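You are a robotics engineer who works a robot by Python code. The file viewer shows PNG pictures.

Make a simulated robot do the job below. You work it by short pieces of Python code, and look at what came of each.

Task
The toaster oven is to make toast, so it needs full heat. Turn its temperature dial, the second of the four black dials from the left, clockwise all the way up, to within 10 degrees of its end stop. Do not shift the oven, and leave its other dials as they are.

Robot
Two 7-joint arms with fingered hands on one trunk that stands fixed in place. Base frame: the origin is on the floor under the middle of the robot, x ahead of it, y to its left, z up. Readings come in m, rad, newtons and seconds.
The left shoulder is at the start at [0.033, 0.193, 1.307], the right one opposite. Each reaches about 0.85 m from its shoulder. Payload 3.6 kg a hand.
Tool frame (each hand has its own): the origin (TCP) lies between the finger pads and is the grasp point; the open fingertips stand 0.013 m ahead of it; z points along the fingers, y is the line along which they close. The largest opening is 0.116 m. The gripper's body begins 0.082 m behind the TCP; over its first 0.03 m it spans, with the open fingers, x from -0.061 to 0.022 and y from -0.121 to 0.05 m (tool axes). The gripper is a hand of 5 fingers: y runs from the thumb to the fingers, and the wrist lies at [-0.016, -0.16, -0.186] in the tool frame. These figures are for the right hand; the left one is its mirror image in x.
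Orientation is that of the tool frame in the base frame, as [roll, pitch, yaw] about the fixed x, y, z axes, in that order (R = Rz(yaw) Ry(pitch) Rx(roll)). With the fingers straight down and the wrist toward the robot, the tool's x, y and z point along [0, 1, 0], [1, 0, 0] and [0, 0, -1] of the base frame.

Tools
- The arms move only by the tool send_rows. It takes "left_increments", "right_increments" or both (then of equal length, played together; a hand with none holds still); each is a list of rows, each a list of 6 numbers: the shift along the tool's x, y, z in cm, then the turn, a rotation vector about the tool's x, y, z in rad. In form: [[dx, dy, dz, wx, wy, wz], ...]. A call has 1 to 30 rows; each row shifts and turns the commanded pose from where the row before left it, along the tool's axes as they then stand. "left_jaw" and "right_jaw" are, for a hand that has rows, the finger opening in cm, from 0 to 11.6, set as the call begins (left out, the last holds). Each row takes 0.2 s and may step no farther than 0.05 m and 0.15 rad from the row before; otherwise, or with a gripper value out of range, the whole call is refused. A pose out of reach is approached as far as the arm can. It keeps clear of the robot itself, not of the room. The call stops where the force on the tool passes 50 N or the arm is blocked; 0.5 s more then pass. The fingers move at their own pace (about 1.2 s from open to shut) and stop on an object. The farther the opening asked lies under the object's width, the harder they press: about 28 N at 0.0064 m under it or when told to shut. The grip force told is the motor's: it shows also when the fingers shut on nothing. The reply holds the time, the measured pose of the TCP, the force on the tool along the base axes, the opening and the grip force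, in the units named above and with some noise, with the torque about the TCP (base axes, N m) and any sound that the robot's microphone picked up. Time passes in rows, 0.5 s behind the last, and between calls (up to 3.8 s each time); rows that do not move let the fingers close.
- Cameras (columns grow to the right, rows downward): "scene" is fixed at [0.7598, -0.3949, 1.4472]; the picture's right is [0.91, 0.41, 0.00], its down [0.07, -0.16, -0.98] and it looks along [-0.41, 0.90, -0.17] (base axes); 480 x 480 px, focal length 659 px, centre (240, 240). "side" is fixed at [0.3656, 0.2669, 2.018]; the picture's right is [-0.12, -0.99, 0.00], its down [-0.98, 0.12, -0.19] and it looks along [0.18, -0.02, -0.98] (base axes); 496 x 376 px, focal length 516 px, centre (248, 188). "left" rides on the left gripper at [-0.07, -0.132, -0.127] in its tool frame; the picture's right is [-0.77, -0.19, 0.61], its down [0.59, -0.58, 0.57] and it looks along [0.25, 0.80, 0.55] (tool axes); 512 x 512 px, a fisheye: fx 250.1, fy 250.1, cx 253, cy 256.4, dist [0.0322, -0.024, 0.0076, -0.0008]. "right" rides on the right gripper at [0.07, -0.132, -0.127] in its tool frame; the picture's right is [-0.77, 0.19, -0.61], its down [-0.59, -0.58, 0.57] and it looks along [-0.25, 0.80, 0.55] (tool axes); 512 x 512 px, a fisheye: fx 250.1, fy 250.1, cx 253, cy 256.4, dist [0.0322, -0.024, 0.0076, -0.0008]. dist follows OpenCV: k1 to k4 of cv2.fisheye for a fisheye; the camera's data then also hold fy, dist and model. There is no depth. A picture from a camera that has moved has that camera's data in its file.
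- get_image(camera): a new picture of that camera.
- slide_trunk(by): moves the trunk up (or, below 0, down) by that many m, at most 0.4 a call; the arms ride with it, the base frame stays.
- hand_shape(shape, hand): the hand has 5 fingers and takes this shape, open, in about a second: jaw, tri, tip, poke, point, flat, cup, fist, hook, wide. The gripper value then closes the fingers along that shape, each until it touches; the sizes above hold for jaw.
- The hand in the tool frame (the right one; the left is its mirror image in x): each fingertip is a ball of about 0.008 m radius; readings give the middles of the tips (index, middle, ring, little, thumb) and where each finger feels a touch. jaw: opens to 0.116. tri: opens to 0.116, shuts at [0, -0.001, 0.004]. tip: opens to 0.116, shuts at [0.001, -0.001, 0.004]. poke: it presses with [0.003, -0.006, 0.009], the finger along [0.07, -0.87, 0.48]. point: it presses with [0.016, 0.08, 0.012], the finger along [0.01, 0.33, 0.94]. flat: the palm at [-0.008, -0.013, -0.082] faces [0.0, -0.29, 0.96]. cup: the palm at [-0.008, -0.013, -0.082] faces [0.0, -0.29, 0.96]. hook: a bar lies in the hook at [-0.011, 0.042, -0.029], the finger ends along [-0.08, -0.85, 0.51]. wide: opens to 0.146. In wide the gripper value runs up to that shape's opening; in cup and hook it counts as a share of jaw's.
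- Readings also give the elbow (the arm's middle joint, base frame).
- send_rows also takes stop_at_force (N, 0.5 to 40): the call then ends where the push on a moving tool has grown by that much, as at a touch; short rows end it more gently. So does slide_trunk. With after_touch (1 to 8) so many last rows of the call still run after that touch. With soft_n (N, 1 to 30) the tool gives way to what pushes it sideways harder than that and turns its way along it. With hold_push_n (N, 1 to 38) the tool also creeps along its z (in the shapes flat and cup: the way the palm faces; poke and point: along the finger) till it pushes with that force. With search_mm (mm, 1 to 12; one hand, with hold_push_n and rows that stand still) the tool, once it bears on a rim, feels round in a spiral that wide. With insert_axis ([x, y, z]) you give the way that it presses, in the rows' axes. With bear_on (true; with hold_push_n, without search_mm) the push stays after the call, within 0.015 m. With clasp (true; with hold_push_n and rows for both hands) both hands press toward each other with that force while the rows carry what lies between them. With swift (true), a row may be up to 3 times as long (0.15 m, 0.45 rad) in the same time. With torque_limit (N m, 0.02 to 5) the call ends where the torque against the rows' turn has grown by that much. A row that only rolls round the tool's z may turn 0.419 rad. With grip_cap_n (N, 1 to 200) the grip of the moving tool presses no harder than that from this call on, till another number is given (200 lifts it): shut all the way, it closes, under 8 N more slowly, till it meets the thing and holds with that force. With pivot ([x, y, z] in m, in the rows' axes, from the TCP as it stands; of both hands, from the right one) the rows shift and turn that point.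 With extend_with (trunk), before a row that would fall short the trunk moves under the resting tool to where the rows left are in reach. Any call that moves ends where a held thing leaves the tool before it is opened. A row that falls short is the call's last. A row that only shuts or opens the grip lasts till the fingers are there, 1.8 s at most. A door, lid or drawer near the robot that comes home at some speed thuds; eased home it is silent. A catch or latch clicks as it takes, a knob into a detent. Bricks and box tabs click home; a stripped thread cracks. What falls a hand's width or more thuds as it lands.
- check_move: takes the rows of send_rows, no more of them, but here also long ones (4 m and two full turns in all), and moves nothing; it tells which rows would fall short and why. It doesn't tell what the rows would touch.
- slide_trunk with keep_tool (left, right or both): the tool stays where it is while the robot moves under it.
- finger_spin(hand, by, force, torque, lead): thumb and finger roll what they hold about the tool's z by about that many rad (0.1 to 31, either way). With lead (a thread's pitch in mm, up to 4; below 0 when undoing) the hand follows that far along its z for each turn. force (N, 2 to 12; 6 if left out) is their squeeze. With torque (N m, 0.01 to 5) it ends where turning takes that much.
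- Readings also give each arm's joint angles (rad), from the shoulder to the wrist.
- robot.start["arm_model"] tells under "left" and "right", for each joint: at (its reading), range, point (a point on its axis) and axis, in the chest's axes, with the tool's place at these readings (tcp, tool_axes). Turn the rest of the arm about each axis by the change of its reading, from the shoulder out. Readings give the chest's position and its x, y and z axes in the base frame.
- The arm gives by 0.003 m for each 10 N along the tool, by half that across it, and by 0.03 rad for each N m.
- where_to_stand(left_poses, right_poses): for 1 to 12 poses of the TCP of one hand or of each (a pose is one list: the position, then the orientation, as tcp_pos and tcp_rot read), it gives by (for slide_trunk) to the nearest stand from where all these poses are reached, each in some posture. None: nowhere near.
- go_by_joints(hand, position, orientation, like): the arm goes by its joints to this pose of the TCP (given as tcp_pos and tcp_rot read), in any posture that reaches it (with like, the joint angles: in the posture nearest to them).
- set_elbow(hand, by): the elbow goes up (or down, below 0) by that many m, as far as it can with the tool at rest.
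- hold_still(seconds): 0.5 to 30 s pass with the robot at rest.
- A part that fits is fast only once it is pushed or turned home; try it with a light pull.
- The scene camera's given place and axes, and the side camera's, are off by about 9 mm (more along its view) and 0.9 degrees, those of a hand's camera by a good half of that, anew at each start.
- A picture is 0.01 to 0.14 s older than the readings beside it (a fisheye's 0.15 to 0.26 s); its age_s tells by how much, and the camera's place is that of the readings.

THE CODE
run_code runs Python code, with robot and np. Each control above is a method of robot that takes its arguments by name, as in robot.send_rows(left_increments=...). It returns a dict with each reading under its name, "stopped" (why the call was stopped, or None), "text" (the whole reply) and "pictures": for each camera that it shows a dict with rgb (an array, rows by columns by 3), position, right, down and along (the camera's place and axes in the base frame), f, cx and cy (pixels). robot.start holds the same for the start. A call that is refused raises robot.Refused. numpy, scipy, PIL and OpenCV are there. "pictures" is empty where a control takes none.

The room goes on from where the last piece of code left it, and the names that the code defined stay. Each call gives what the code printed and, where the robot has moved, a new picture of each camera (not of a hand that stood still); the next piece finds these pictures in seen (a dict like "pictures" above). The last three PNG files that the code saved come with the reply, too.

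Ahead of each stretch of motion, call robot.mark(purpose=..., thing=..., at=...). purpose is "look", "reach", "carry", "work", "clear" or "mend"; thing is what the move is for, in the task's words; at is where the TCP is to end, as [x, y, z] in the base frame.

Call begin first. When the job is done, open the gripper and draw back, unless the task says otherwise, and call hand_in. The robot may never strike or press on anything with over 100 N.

Request:
begin()

```text
The code runs in /workdir/runs/start0.
time: 0.0
left_tcp_pos: [0.3823, 0.4611, 1.4067]
left_tcp_rot: [3.141, -0.001, 1.571]
left_ft_force: [0.2, 0.1, -1.7]
left_wrist_torque: [-0.01, 0.0, -0.03]
left_width: 0.1158
left_grip_force: 0.1
left_shape: jaw
left_fingertips: [[-0.0088, 0.066, 0.0054], [0.0098, 0.0661, 0.005], [0.0277, 0.0652, -0.0003], [0.0443, 0.0656, -0.0195], [-0.0003, -0.067, 0.0046]]
left_joint angles: [0.183, 1.637, 0.838, 1.676, 1.599, -1.716, 0.188]
left_elbow: [0.0602, 0.5008, 1.351]
right_tcp_pos: [0.5972, 0.0249, 1.3991]
right_tcp_rot: [-3.141, 0.0, 1.573]
right_ft_force: [-0.5, -0.4, 0.2]
right_wrist_torque: [-0.01, -0.01, 0.02]
right_width: 0.116
right_grip_force: 0.0
right_shape: jaw
right_fingertips: [[0.0089, 0.0666, 0.0051], [-0.0101, 0.0657, 0.0051], [-0.0277, 0.0664, -0.0002], [-0.0442, 0.0652, -0.0201], [-0.0008, -0.067, 0.0045]]
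right_joint angles: [2.0, 0.691, -1.154, 1.363, -1.909, 1.543, -2.051]
right_elbow: [0.3212, -0.2347, 1.4802]
trunk travel left (down, up): [-0.5, 0.262]
chest position: [0.0086, -0.0002, 1.3072]
chest axes: [[0.9995, 0.0004, -0.0303], [-0.0004, 1.0, -0.0004], [0.0303, 0.0004, 0.9995]]
at 0 s; pictures: scene, right, left, side
```

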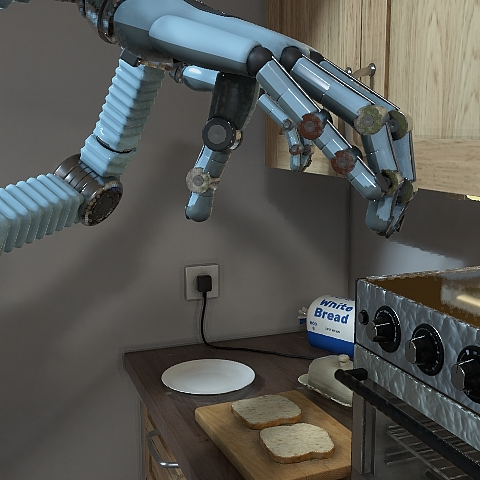

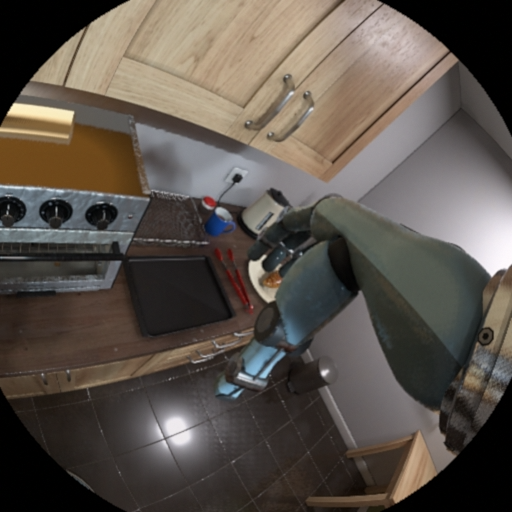

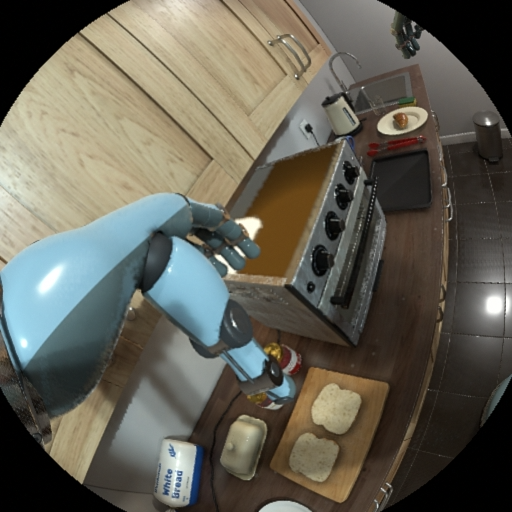

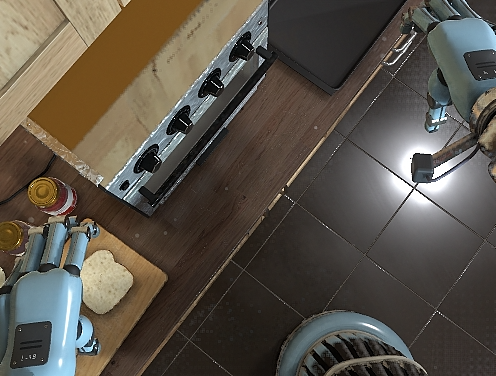

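```python
from PIL import Image
import cv2, json
S=robot.start
print(S.keys())
for k,p in S['pictures'].items():
    print(k,{a:b for a,b in p.items() if a!='rgb'})
print(S['arm_model'])
def crop(img,box,s,name):
    im=Image.fromarray(img).crop(box); im=im.resize((im.width*s,im.height*s),Image.BICUBIC); im.save(name)
P=S['pictures']
crop(P['scene']['rgb'],(320,250,480,430),6,'a.png')
crop(P['side']['rgb'],(100,0,300,220),5,'b.png')
crop(P['right']['rgb'],(0,160,160,300),6,'c.png')
```

```text
dict_keys(['stopped', 'text', 'time', 'left_tcp_pos', 'left_tcp_rot', 'left_ft_force', 'left_wrist_torque', 'left_width', 'left_grip_force', 'left_shape', 'left_fingertips', 'left_joint angles', 'left_elbow', 'right_tcp_pos', 'right_tcp_rot', 'right_ft_force', 'right_wrist_torque', 'right_width', 'right_grip_force', 'right_shape', 'right_fingertips', 'right_joint angles', 'right_elbow', 'trunk travel left (down, up)', 'chest position', 'chest axes', 'pictures', 'arm_model'])
scene {'position': array([ 0.7598, -0.3949,  1.4472]), 'right': array([0.9101, 0.4144, 0.    ]), 'down': array([ 0.0717, -0.1575, -0.9849]), 'along': array([-0.4081,  0.8964, -0.1731]), 'f': 659.4, 'cx': 240.0, 'cy': 240.0, 'age_s': 0.073}
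right {'position': array([0.466 , 0.095 , 1.5264]), 'right': array([ 0.1895, -0.7705,  0.6087]), 'down': array([-0.5779, -0.5887, -0.5652]), 'along': array([ 0.7937, -0.2446, -0.5569]), 'f': 250.1, 'cx': 253.0, 'cy': 256.4, 'fy': 250.1, 'dist': array([ 0.0322, -0.024 ,  0.0076, -0.0008]), 'model': 'fisheye', 'age_s': 0.17}
left {'position': array([0.2506, 0.3906, 1.5329]), 'right': array([-0.1847, -0.7694, -0.6115]), 'down': array([-0.5774,  0.5885, -0.5659]), 'along': array([ 0.7953,  0.2486, -0.5529]), 'f': 250.1, 'cx': 253.0, 'cy': 256.4, 'fy': 250.1, 'dist': array([ 0.0322, -0.024 ,  0.0076, -0.0008]), 'model': 'fisheye', 'age_s': 0.231}
side {'position': array([0.3656, 0.2669, 2.018 ]), 'right': array([-0.1176, -0.9931,  0.    ]), 'down': array([-0.9758,  0.1156, -0.1858]), 'along': array([ 0.1845, -0.0219, -0.9826]), 'f': 516.5, 'cx': 248.0, 'cy': 188.0, 'age_s': 0.074}
{'left': {'at': [0.18378, 1.63729, 0.83706, 1.67587, 1.59837, -1.71479, 0.18919], 'range': [[-1.15192, 2.96706], [-0.40143, 2.56563], [-2.56563, 2.56563], [0.03491, 2.51327], [-2.86234, 2.86234], [-2.00713, 2.00713], [-3.00197, 3.00197]], 'point': [[0.0196, 0.124, 0.0001], [0.0233, 0.1919, 0.0005], [0.0272, 0.2852, 0.0071], [0.0518, 0.5005, 0.0472], [0.1024, 0.512, 0.1287], [0.204, 0.4755, 0.2921], [0.246, 0.4756, 0.2566]], 'axis': [[0.0001, -0.9552, -0.2959], [0.9831, -0.0541, 0.1748], [-0.0423, -0.9966, -0.0705], [0.8494, 0.0013, -0.5278], [-0.5188, 0.1862, -0.8344], [-0.1206, -0.9822, -0.1442], [-0.7632, -0.0012, 0.6462]], 'slides': [False, False, False, False, False, False, False], 'tcp': [0.3698, 0.4596, 0.1107], 'tool_axes': [[-0.001, 1.0, 0.0007], [0.9995, 0.0009, 0.0304], [0.0304, 0.0008, -0.9995]]}, 'right': {'at': [1.99945, 0.6908, -1.15401, 1.36293, -1.90922, 1.54305, -2.05076], 'range':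 [[-1.15192, 2.96706], [-0.40143, 2.56563], [-2.56563, 2.56563], [0.03491, 2.51327], [-2.86234, 2.86234], [-2.00713, 2.00713], [-3.00197, 3.00197]], 'point': [[0.0196, -0.1252, 0.0], [0.0379, -0.1848, 0.0272], [0.1166, -0.2082, 0.0721], [0.3045, -0.235, 0.1839], [0.357, -0.1662, 0.227], [0.4195, 0.0075, 0.2925], [0.4614, 0.0075, 0.2569]], 'axis': [[-0.0001, -0.9555, 0.2951], [0.4159, -0.2684, -0.8689], [0.8408, -0.2506, 0.4798], [-0.5205, -0.1311, 0.8437], [0.3188, 0.8868, 0.3345], [-0.5744, 0.4615, -0.6761], [0.7625, 0.0012, -0.647]], 'slides': [False, False, False, False, False, False, False], 'tcp': [0.585, 0.024, 0.1109], 'tool_axes': [[-0.0011, 1.0, 0.0006], [0.9996, 0.0011, 0.0294], [0.0294, 0.0007, -0.9996]]}}
at 0 s; pictures: a.png, b.png, c.png
```

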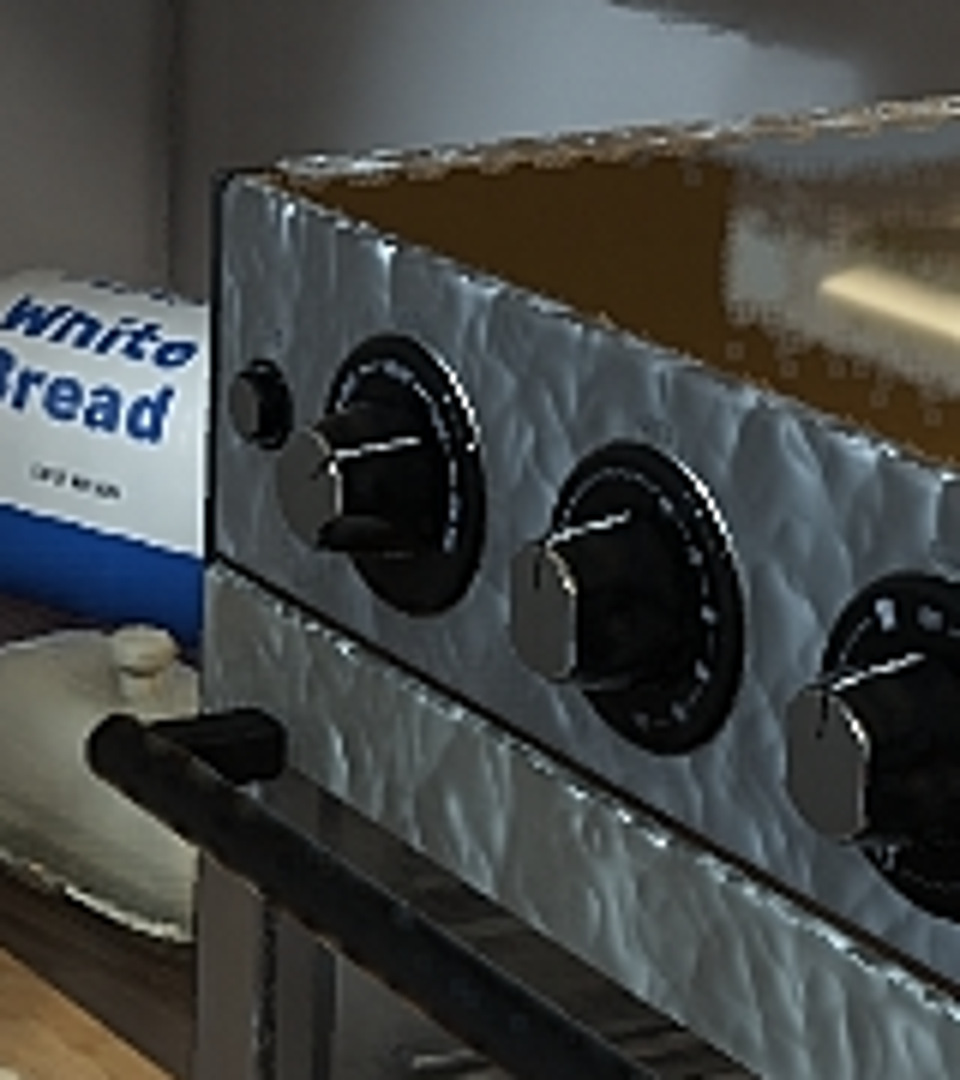

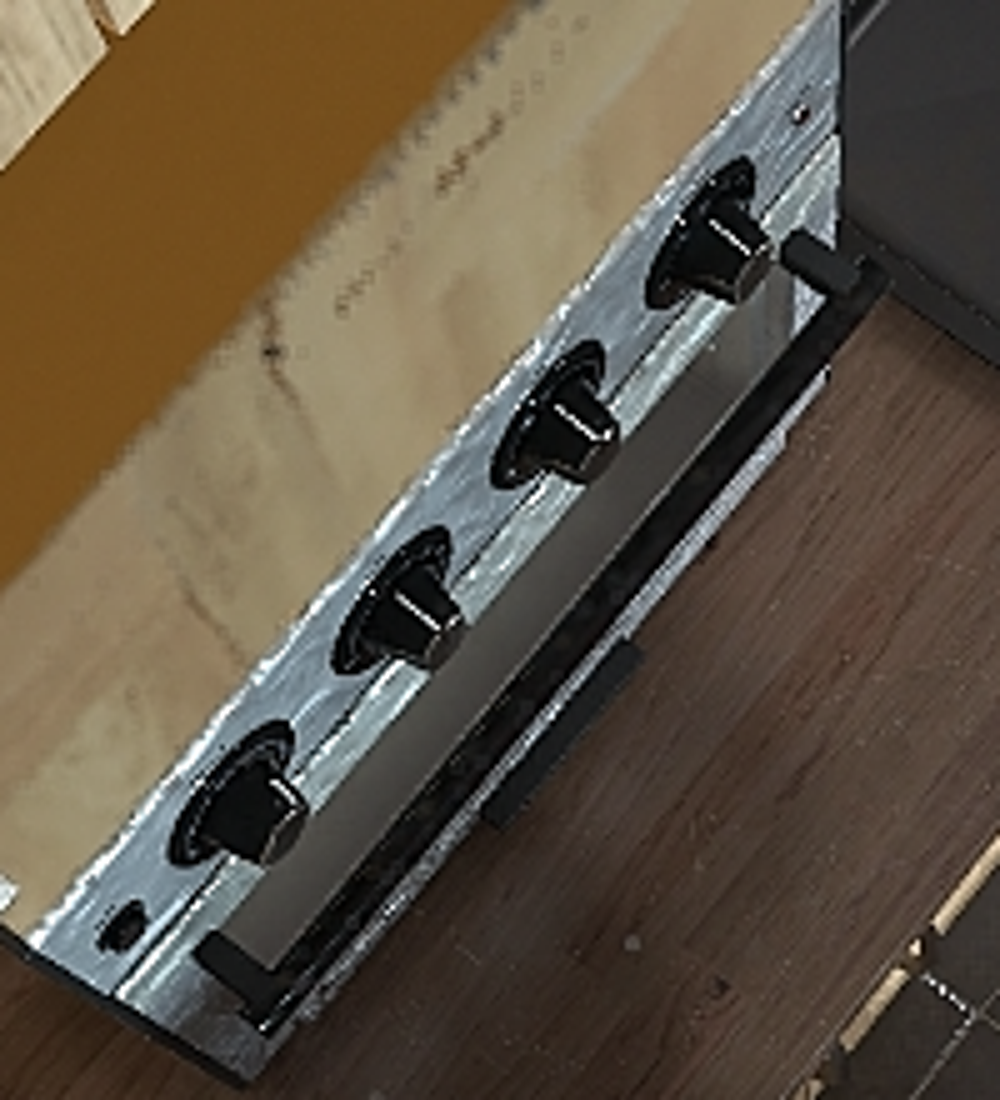

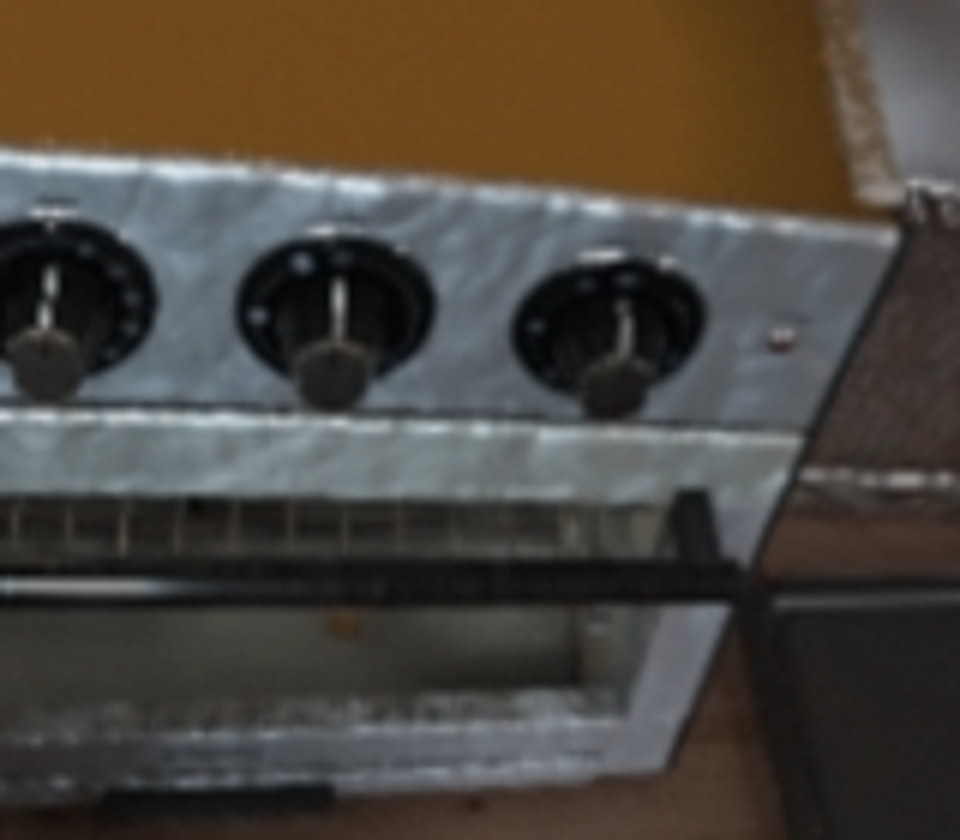

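```python
def grab(cam,n=6):
    ps=[robot.get_image(camera=cam)['pictures'][cam] for _ in range(n)]
    p=dict(ps[-1]); p['rgb']=np.mean([q['rgb'].astype(float) for q in ps],0).round().astype(np.uint8)
    for k in ('position','right','down','along'): p[k]=np.mean([q[k] for q in ps],0)
    return p
P0={c:grab(c) for c in ('scene','side','left','right')}
def crop(img,box,s,name,gamma=1.0,grid=10):
    a=(255*(img/255.)**gamma).astype(np.uint8)
    x0,y0,x1,y1=box
    b=cv2.resize(a[y0:y1,x0:x1],None,fx=s,fy=s,interpolation=cv2.INTER_CUBIC).copy()
    if grid:
        for x in range((x0+grid-1)//grid*grid,x1,grid):
            X=int((x-x0+.5)*s); cv2.line(b,(X,0),(X,8),(255,255,0),1); cv2.putText(b,str(x),(X-12,20),0,.35,(255,255,0),1)
        for y in range((y0+grid-1)//grid*grid,y1,grid):
            Y=int((y-y0+.5)*s); cv2.line(b,(0,Y),(8,Y),(255,255,0),1); cv2.putText(b,str(y),(10,Y+4),0,.35,(255,255,0),1)
    Image.fromarray(b).save(name)
crop(P0['left']['rgb'],(285,135,395,315),6,'a.png',.7)
crop(P0['scene']['rgb'],(345,270,480,410),8,'b.png',.6)
crop(P0['side']['rgb'],(110,20,280,210),6,'c.png',.6)
```

```text
at 0 s; pictures: a.png, b.png, c.png
```

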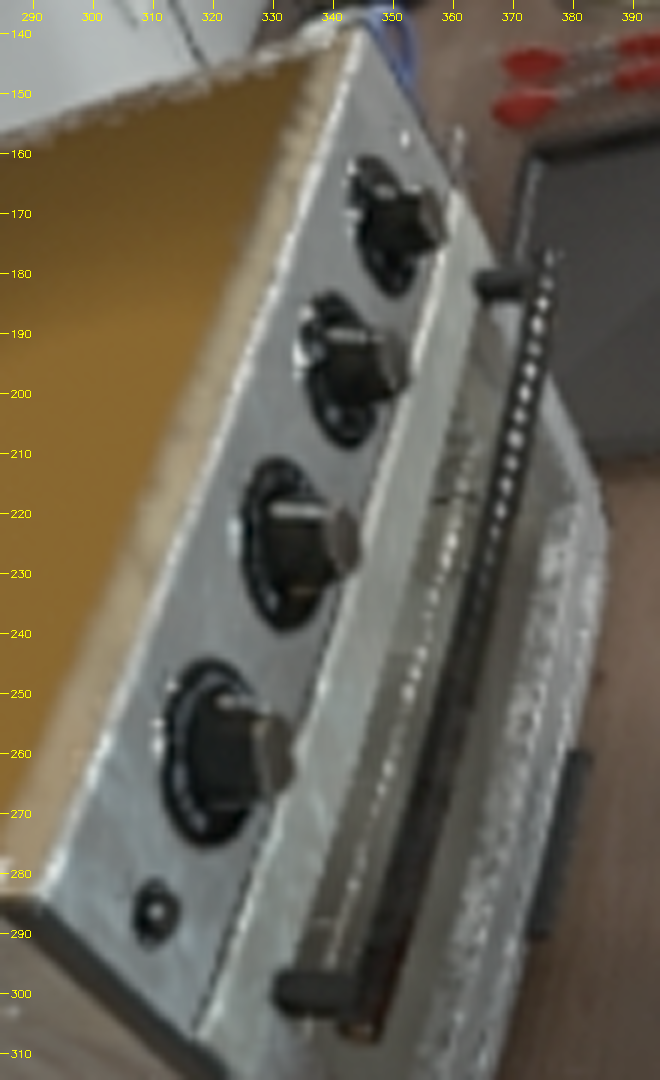

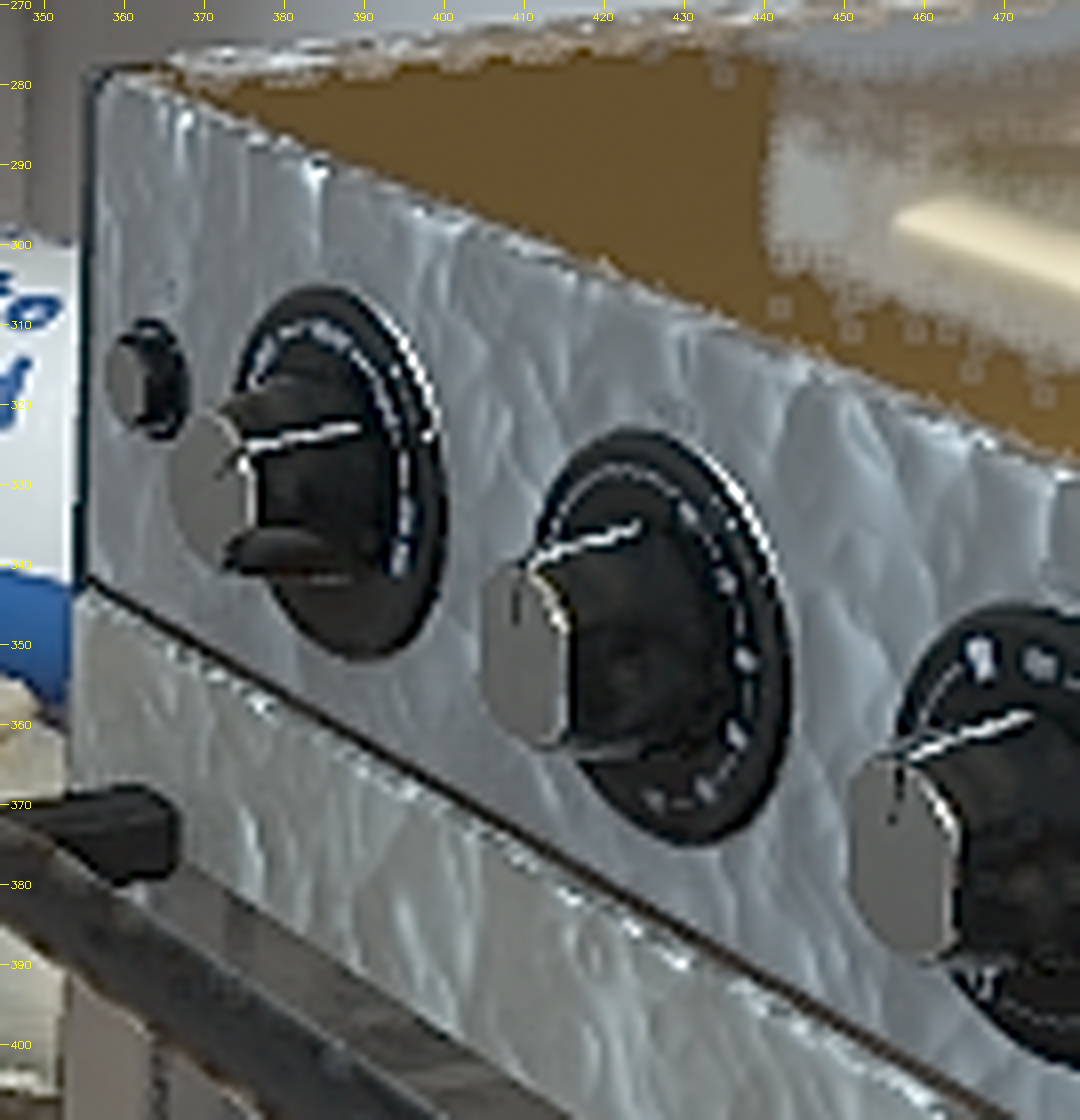

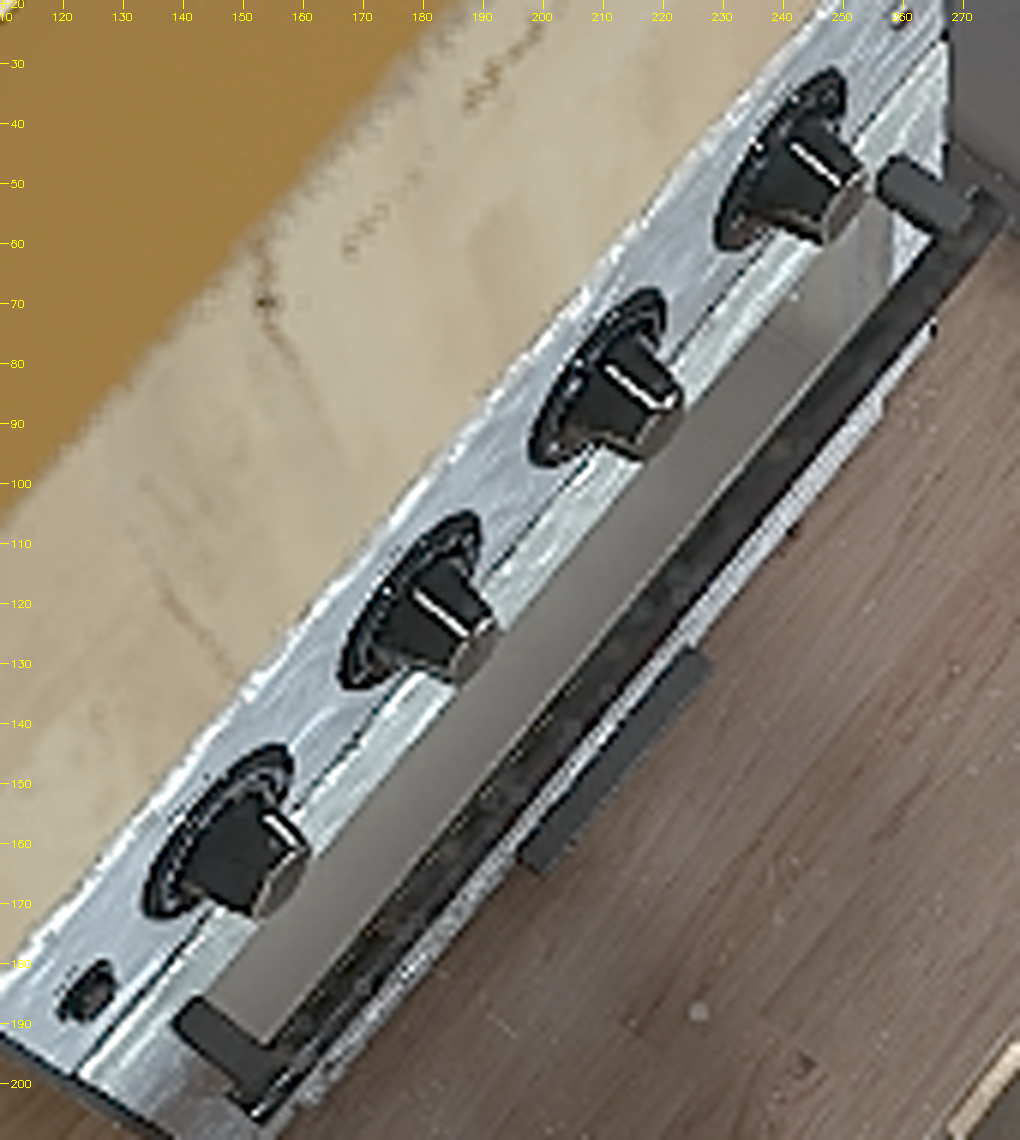

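```python
from scipy.spatial.transform import Rotation as Rot
from scipy.optimize import least_squares
np.set_printoptions(precision=4,suppress=True,linewidth=150)
def ray(p,uv):
    x=(uv[0]-p['cx'])/p['f']; y=(uv[1]-p['cy'])/p.get('fy',p['f'])
    if p.get('model')=='fisheye':
        td=np.hypot(x,y); k=p['dist']; t=td
        for _ in range(30):
            f=t*(1+k[0]*t**2+k[1]*t**4+k[2]*t**6+k[3]*t**8)-td
            t-=f/(1+3*k[0]*t**2+5*k[1]*t**4+7*k[2]*t**6+9*k[3]*t**8)
        d=np.array([np.sin(t)*x/td,np.sin(t)*y/td,np.cos(t)])
    else: d=np.array([x,y,1.])
    d=d[0]*p['right']+d[1]*p['down']+d[2]*p['along']
    return d/np.linalg.norm(d)
def proj(p,X):
    v=np.asarray(X)-p['position']; c=np.array([v@p['right'],v@p['down'],v@p['along']])
    if p.get('model')=='fisheye':
        r=np.hypot(c[0],c[1]); t=np.arctan2(r,c[2]); k=p['dist']
        td=t*(1+k[0]*t**2+k[1]*t**4+k[2]*t**6+k[3]*t**8)
        return np.array([p['cx']+p['f']*td*c[0]/r,p['cy']+p['f']*td*c[1]/r])
    return np.array([p['cx']+p['f']*c[0]/c[2],p['cy']+p['f']*c[1]/c[2]])
def tri(obs):
    A=np.zeros((3,3));b=np.zeros(3)
    for p,uv in obs:
        d=ray(p,uv);M=np.eye(3)-np.outer(d,d);A+=M;b+=M@p['position']
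    X=np.linalg.solve(A,b)
    return X,[np.linalg.norm(np.cross(X-p['position'],ray(p,uv))) for p,uv in obs]
O={'f1':{'scene':(371,330.4),'side':(156.7,166.8),'left':(330.2,259.8)},
'f2':{'scene':(410.25,351.6),'side':(188.8,127.8),'left':(341.7,224.7),'right':(7,220.7)},
'f3':{'scene':(457.5,376.75),'side':(219.5,91.2),'left':(349.8,195.5),'right':(55,221.7)},
'f4':{'side':(250,54.8),'left':(356.3,171.2),'right':(101.8,224.2)},
'r1':{'scene':(387,328.6),'side':(145.8,158.2),'left':(319.7,260)},
'r2':{'scene':(427.6,349.1),'side':(177.8,119.5),'left':(331.3,225.3)},
'r3':{'side':(209,82.5),'left':(341.2,196.3),'right':(55.7,210.3)},
'r4':{'side':(239.7,46.2),'left':(348.2,172.2),'right':(101,214.2)}}
for k,o in O.items():
    X,e=tri([(P0[c],uv) for c,uv in o.items()]); print(k,X,np.array(e))
```

```text
f1 [0.5774 0.395  1.1923] [0.0029 0.0043 0.0017]
f2 [0.6321 0.3388 1.1953] [0.0075 0.0047 0.0036 0.0114]
f3 [0.6908 0.2811 1.1957] [0.007  0.0045 0.0048 0.0111]
f4 [0.7366 0.223  1.21  ] [0.0065 0.001  0.006 ]
r1 [0.5939 0.4117 1.192 ] [0.0029 0.0042 0.0016]
r2 [0.6536 0.3519 1.1931] [0.0024 0.0038 0.0017]
r3 [0.6956 0.2951 1.2105] [0.0061 0.002  0.0051]
r4 [0.7524 0.2379 1.2111] [0.007  0.0014 0.0067]
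at 0 s; pictures: none, as the robot has not moved
```

```python
def Rof(r,h): return Rot.from_euler('xyz',r[h+'_tcp_rot']).as_matrix()
def tips(r,h): return np.array(r[h+'_tcp_pos'])+np.array(r[h+'_fingertips'])@Rof(r,h).T
def overlay(p,pts,box,s,name,gamma=.7,rad=None):
    crop(p['rgb'],box,s,name,gamma)
    b=np.array(Image.open(name)).copy()
    for i,X in enumerate(pts):
        uv=proj(p,X); c=((uv-np.array(box[:2])+.5)*s)
        cv2.drawMarker(b,tuple(int(v) for v in c),(255,0,0),cv2.MARKER_CROSS,8,1)
        if rad:
            d=np.linalg.norm(X-p['position']); cv2.circle(b,tuple(int(v) for v in c),int(rad/d*p['f']*s),(0,255,0),1)
    Image.fromarray(b).save(name)
T=np.vstack([tips(S,'left'),tips(S,'right')])
overlay(P0['scene'],T,(170,110,430,260),4,'a.png',rad=.008)
overlay(P0['side'],T,(0,200,120,376),5,'b.png',rad=.008)
overlay(P0['left'],T,(170,170,330,430),4,'c.png',rad=.008)
for c in P0: print(c,[proj(P0[c],X).round(1).tolist() for X in T])
```

```text
scene [[289.8, 158.5], [294.6, 157.5], [298.3, 153.1], [302.7, 139.1], [205.6, 155.7], [377.6, 206.5], [369.4, 209.8], [364.0, 204.6], [356.1, 173.4], [191.2, 197.7]]
side [[85.7, 234.3], [70.0, 236.0], [53.4, 238.1], [32.7, 238.0], [85.1, 350.3], [398.6, 33.1], [413.1, 32.1], [427.6, 28.1], [446.2, 19.8], [424.8, 129.9]]
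left [[249.4, 253.0], [234.9, 263.7], [218.3, 271.6], [193.2, 270.4], [275.8, 383.1], [403.2, 60.2], [409.2, 56.8], [413.0, 51.5], [414.0, 40.2], [460.2, 59.7]]
right [[-143.3, 111.8], [-143.2, 105.3], [-144.0, 95.7], [-143.9, 74.4], [-232.6, 183.5], [257.0, 252.8], [271.4, 264.6], [287.9, 271.3], [313.4, 270.8], [231.5, 384.5]]
at 0 s; pictures: a.png, b.png, c.png
```

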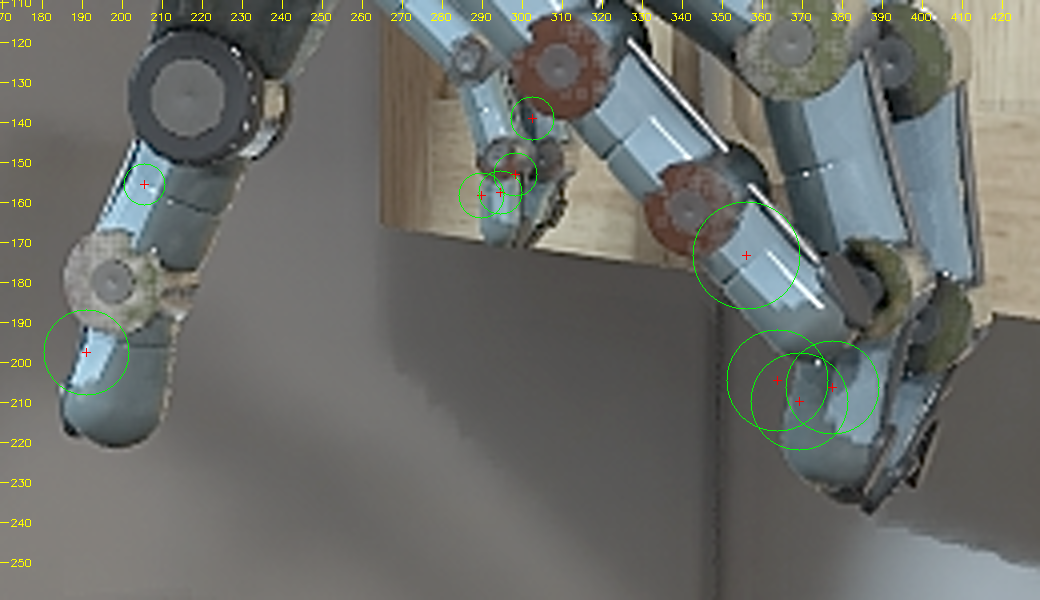

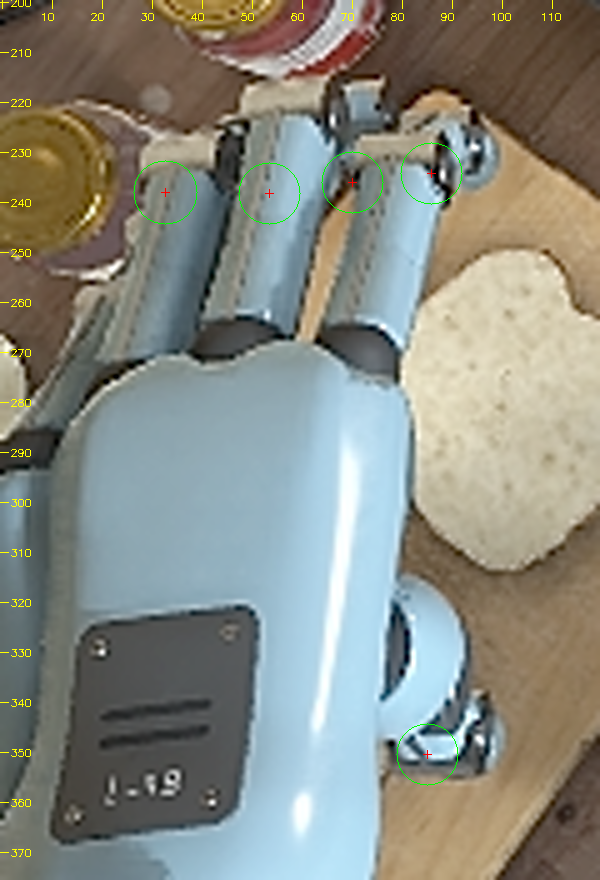

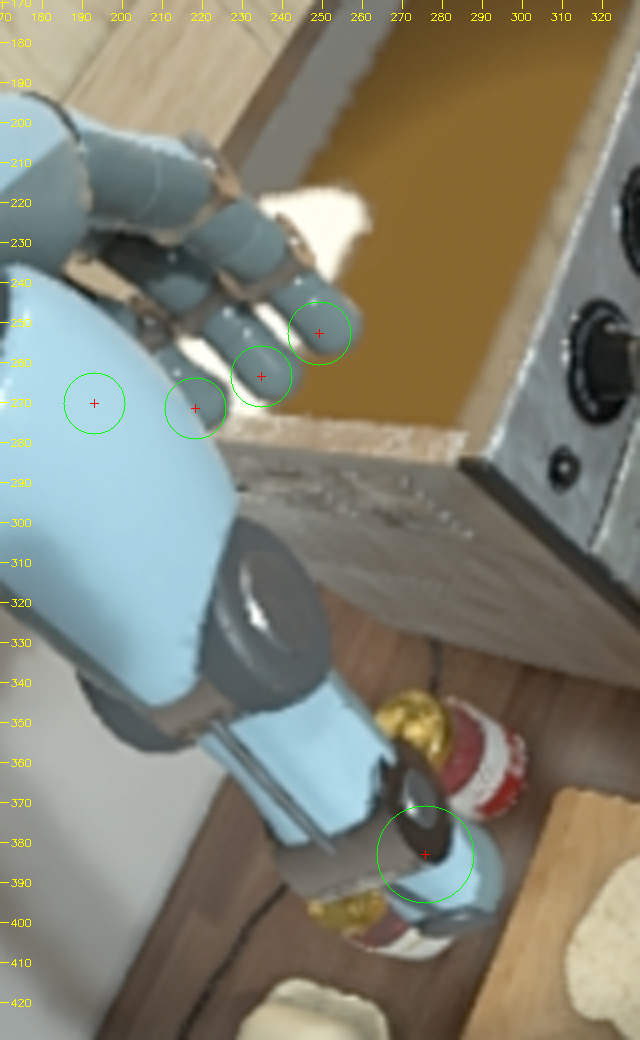

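```python
overlay(P0['side'],T,(385,0,496,150),6,'a.png',rad=.008)
overlay(P0['right'],T,(200,220,330,420),5,'b.png',rad=.008)
overlay(P0['left'],T,(380,5,440,75),10,'c.png',rad=.008)
```

```text
at 0 s; pictures: a.png, b.png, c.png
```

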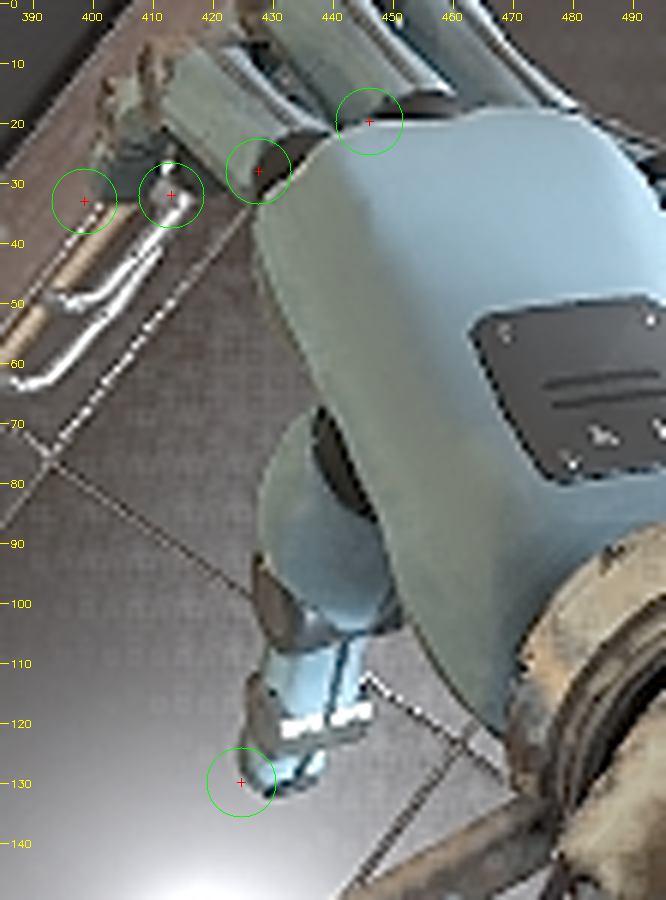

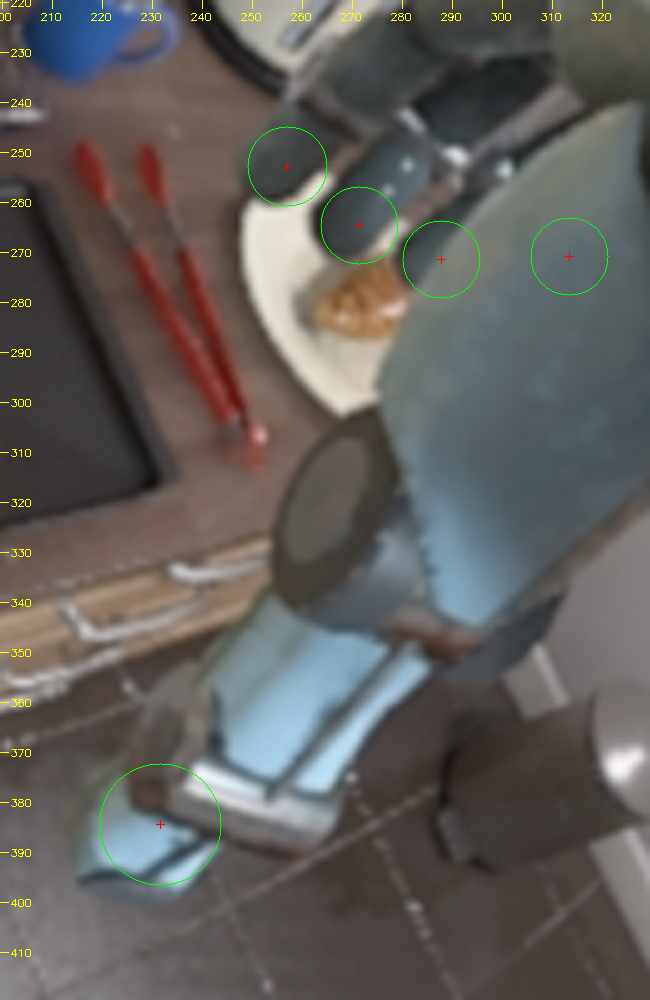

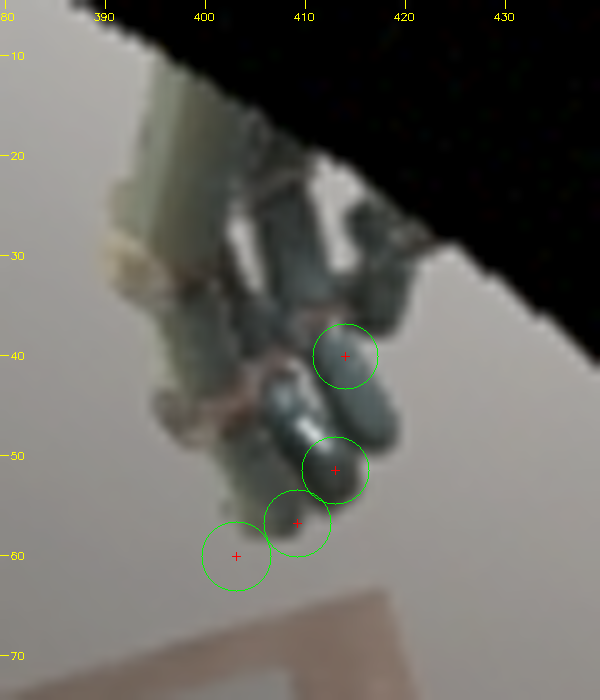

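```python
def corr(p,d):
    # d: 3 shift + 3 rotvec in camera axes
    q=dict(p); A=np.column_stack([p['right'],p['down'],p['along']])
    U,_,Vt=np.linalg.svd(A); A=U@Vt
    q['position']=p['position']+A@d[:3]; B=A@Rot.from_rotvec(d[3:]).as_matrix()
    q['right'],q['down'],q['along']=B.T; return q
cams=['scene','side','left','right']
TO=[('scene',9,(198,210),1.5),('scene',6,(379.5,222.5),2),('scene',0,(295,166),2),
('side',0,(93.5,229.5),1.2),('side',4,(94,346),1.5),('side',5,(405.5,27.5),1.5),('side',9,(431,125.5),1.5),
('left',0,(251.7,251.5),1),('left',1,(237,263),1),('left',4,(282,389),3),('left',5,(407.3,54.7),1),('left',6,(412.7,52),1),('left',7,(416.3,46.3),1),
('right',0+5,(255.5,252),1),('right',6,(270,264),1),('right',9,(227.5,387),3)]
def model(x):
    c=x[:3]; yaw,sp,L=x[3:6]
    a=np.array([np.cos(yaw),np.sin(yaw),0]); r=np.array([np.sin(yaw),-np.cos(yaw),0])
    M={}
    for i in range(4):
        M['f%d'%(i+1)]=c+r*sp*(i-1); M['r%d'%(i+1)]=c+r*sp*(i-1)+a*L
    return M,a,r
def res(x):
    M,a,r=model(x); out=[]
    Q={c:corr(P0[c],x[6+6*i:12+6*i]) for i,c in enumerate(cams)}
    for k,o in O.items():
        for c,uv in o.items(): out+=list((proj(Q[c],M[k])-uv)/.6)
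    for c,i,uv,s in TO: out+=list((proj(Q[c],T[i])-uv)/s)
    for i,c in enumerate(cams):
        f=1 if i<2 else .6
        out+=list(x[6+6*i:12+6*i]/(f*np.array([.005,.005,.008,.009,.009,.009])))
    return np.array(out)
x0=np.r_[.635,.335,1.197,.78,.078,.024,np.zeros(24)]
sol=least_squares(res,x0,x_scale=.01); X0=sol.x
print(X0[:6],np.degrees(X0[3])); print(X0[6:].reshape(4,6)); print(res(X0).round(1))
print(np.sqrt(np.diag(np.linalg.inv(sol.jac.T@sol.jac)))[:6])
CD={c:X0[6+6*i:12+6*i] for i,c in enumerate(cams)}
Q0={c:corr(P0[c],CD[c]) for c in cams}
M,a,r=model(X0); up=np.array([0,0,1.])
def loc(X): d=X-M['f2']; return np.array([d@r,d@up,d@a])
for n,o in {'handle L end':{'scene':(339.5,374),'side':(153,204),'left':(345,306)},'handle R end':{'side':(275,53.5),'left':(375.5,177),'right':(123,257)},
 'top-left corner':{'scene':(357.5,279),'side':(106,188),'left':(291,283.5)},'bottom R':{'side':(265,74),'right':(111,288)}}.items():
    Xp,e=tri([(Q0[c],uv) for c,uv in o.items()]); print(n,Xp,loc(Xp),np.array(e))
```

```text
[0.6275 0.3445 1.2006 0.7886 0.0822 0.0232] 45.18392988666984
[[-0.0029 -0.0068  0.0092  0.0046 -0.005   0.0033]
 [-0.003   0.0052 -0.001   0.0009 -0.0087  0.003 ]
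 [-0.0019 -0.001   0.0083 -0.0114 -0.0017  0.0023]
 [ 0.0015  0.0001  0.0027 -0.0006  0.0013  0.0074]]
[ 0.6  0.7  0.1 -0.7  0.6  0.8 -0.4 -0.4 -0.1  0.4  0.1 -0.  -0.2 -1.2 -0.2 -0.3  0.5 -0.8  0.7 -0.7 -0.1  0.   0.1 -0.7  0.5 -0.9  0.8 -0.1  0.6
  0.4  0.1 -0.5 -0.   0.4 -0.7 -0.3  0.1  0.5  0.3  0.5 -0.   0.3 -0.8  0.4 -0.5  1.1 -0.7  0.6 -0.6  0.5  0.3 -0.4 -0.3 -0.3  0.5  0.1  0.3 -0.2
  0.   0.9 -0.5 -0.  -0.3  0.9  0.5  0.  -0.  -0.4 -0.3 -0.8 -0.4 -0.3 -0.9  0.7 -0.2  0.1 -0.   0.5 -0.4  0.5 -0.2  0.3  0.6 -0.2 -0.6 -1.4  1.2
  0.5 -0.6  0.4 -0.6  1.  -0.1  0.1 -1.   0.3 -0.6 -0.3  1.7 -2.1 -0.3  0.4  0.5  0.   0.6 -0.1  0.2  1.4]
[0.0013 0.0008 0.0015 0.0033 0.0003 0.0004]
handle L end [0.5215 0.4283 1.1266] [-0.1343 -0.0741 -0.0152] [0.0009 0.0015 0.0013]
handle R end [0.7736 0.1785 1.1282] [ 0.2206 -0.0725 -0.0147] [0.0007 0.001  0.0016]
top-left corner [0.5321 0.4737 1.2489] [-0.1587  0.0482  0.0245] [0.0008 0.0007 0.0004]
bottom R [0.8197 0.188  0.9263] [ 0.2466 -0.2743  0.0245] [0.0023 0.0023]
at 0 s; pictures: none, as the robot has not moved
```

```python
def circ(c,R,n=24): return [c+R*(np.sin(t)*r+np.cos(t)*up) for t in np.linspace(0,2*np.pi,n,endpoint=False)]
def dots(p,pts,box,s,name,gamma=.6,grid=10):
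    crop(p['rgb'],box,s,name,gamma,grid)
    b=np.array(Image.open(name)).copy()
    for X in pts:
        c=((proj(p,X)-np.array(box[:2])+.5)*s); cv2.circle(b,tuple(int(v) for v in c),2,(255,0,0),-1)
    Image.fromarray(b).save(name)
pts=circ(M['f2'],.0125)+circ(M['r2'],.017)+circ(M['r2'],.03)
dots(Q0['scene'],pts,(395,315,455,385),14,'a.png')
dots(Q0['side'],pts,(160,98,200,140),20,'b.png')
def Rt(phi):
    # tool z along dial axis; tool y turned clockwise by phi from straight up
    y=np.cos(phi)*up+np.sin(phi)*r; return np.column_stack([np.cross(y,a),y,a])
def rows_to(p0,R0,way):
    rows=[]
    for p1,R1 in way:
        rows.append(list(R0.T@(p1-p0)*100)+list(Rot.from_matrix(R0.T@R1).as_rotvec())); p0,R0=p1,R1
    return [[float(v) for v in w] for w in rows]
pL=np.array(S['left_tcp_pos']); RL=Rof(S,'left')
for ph in (0,45,90,135):
    way=[(M['f2']-.06*a,Rt(np.radians(ph))),(M['f2']+.008*a,Rt(np.radians(ph)))]
    print(ph,robot.check_move(left_increments=rows_to(pL,RL,way))['text'])
```

```text
0 every row is in reach
left fingertips at the last pose, as now bent (base frame): [[0.643, 0.347, 1.267], [0.63, 0.36, 1.267], [0.613, 0.369, 1.267], [0.588, 0.366, 1.267], [0.636, 0.352, 1.134]]
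45 every row is in reach
left fingertips at the last pose, as now bent (base frame): [[0.674, 0.316, 1.241], [0.665, 0.325, 1.254], [0.652, 0.33, 1.267], [0.63, 0.324, 1.278], [0.602, 0.386, 1.153]]
90 every row is in reach
left fingertips at the last pose, as now bent (base frame): [[0.683, 0.306, 1.192], [0.683, 0.306, 1.211], [0.68, 0.303, 1.229], [0.666, 0.289, 1.245], [0.588, 0.399, 1.201]]
135 every row is in reach
left fingertips at the last pose, as now bent (base frame): [[0.665, 0.324, 1.148], [0.675, 0.315, 1.161], [0.68, 0.303, 1.174], [0.674, 0.28, 1.185], [0.602, 0.386, 1.248]]
at 0 s; pictures: scene, side, a.png, b.png
```

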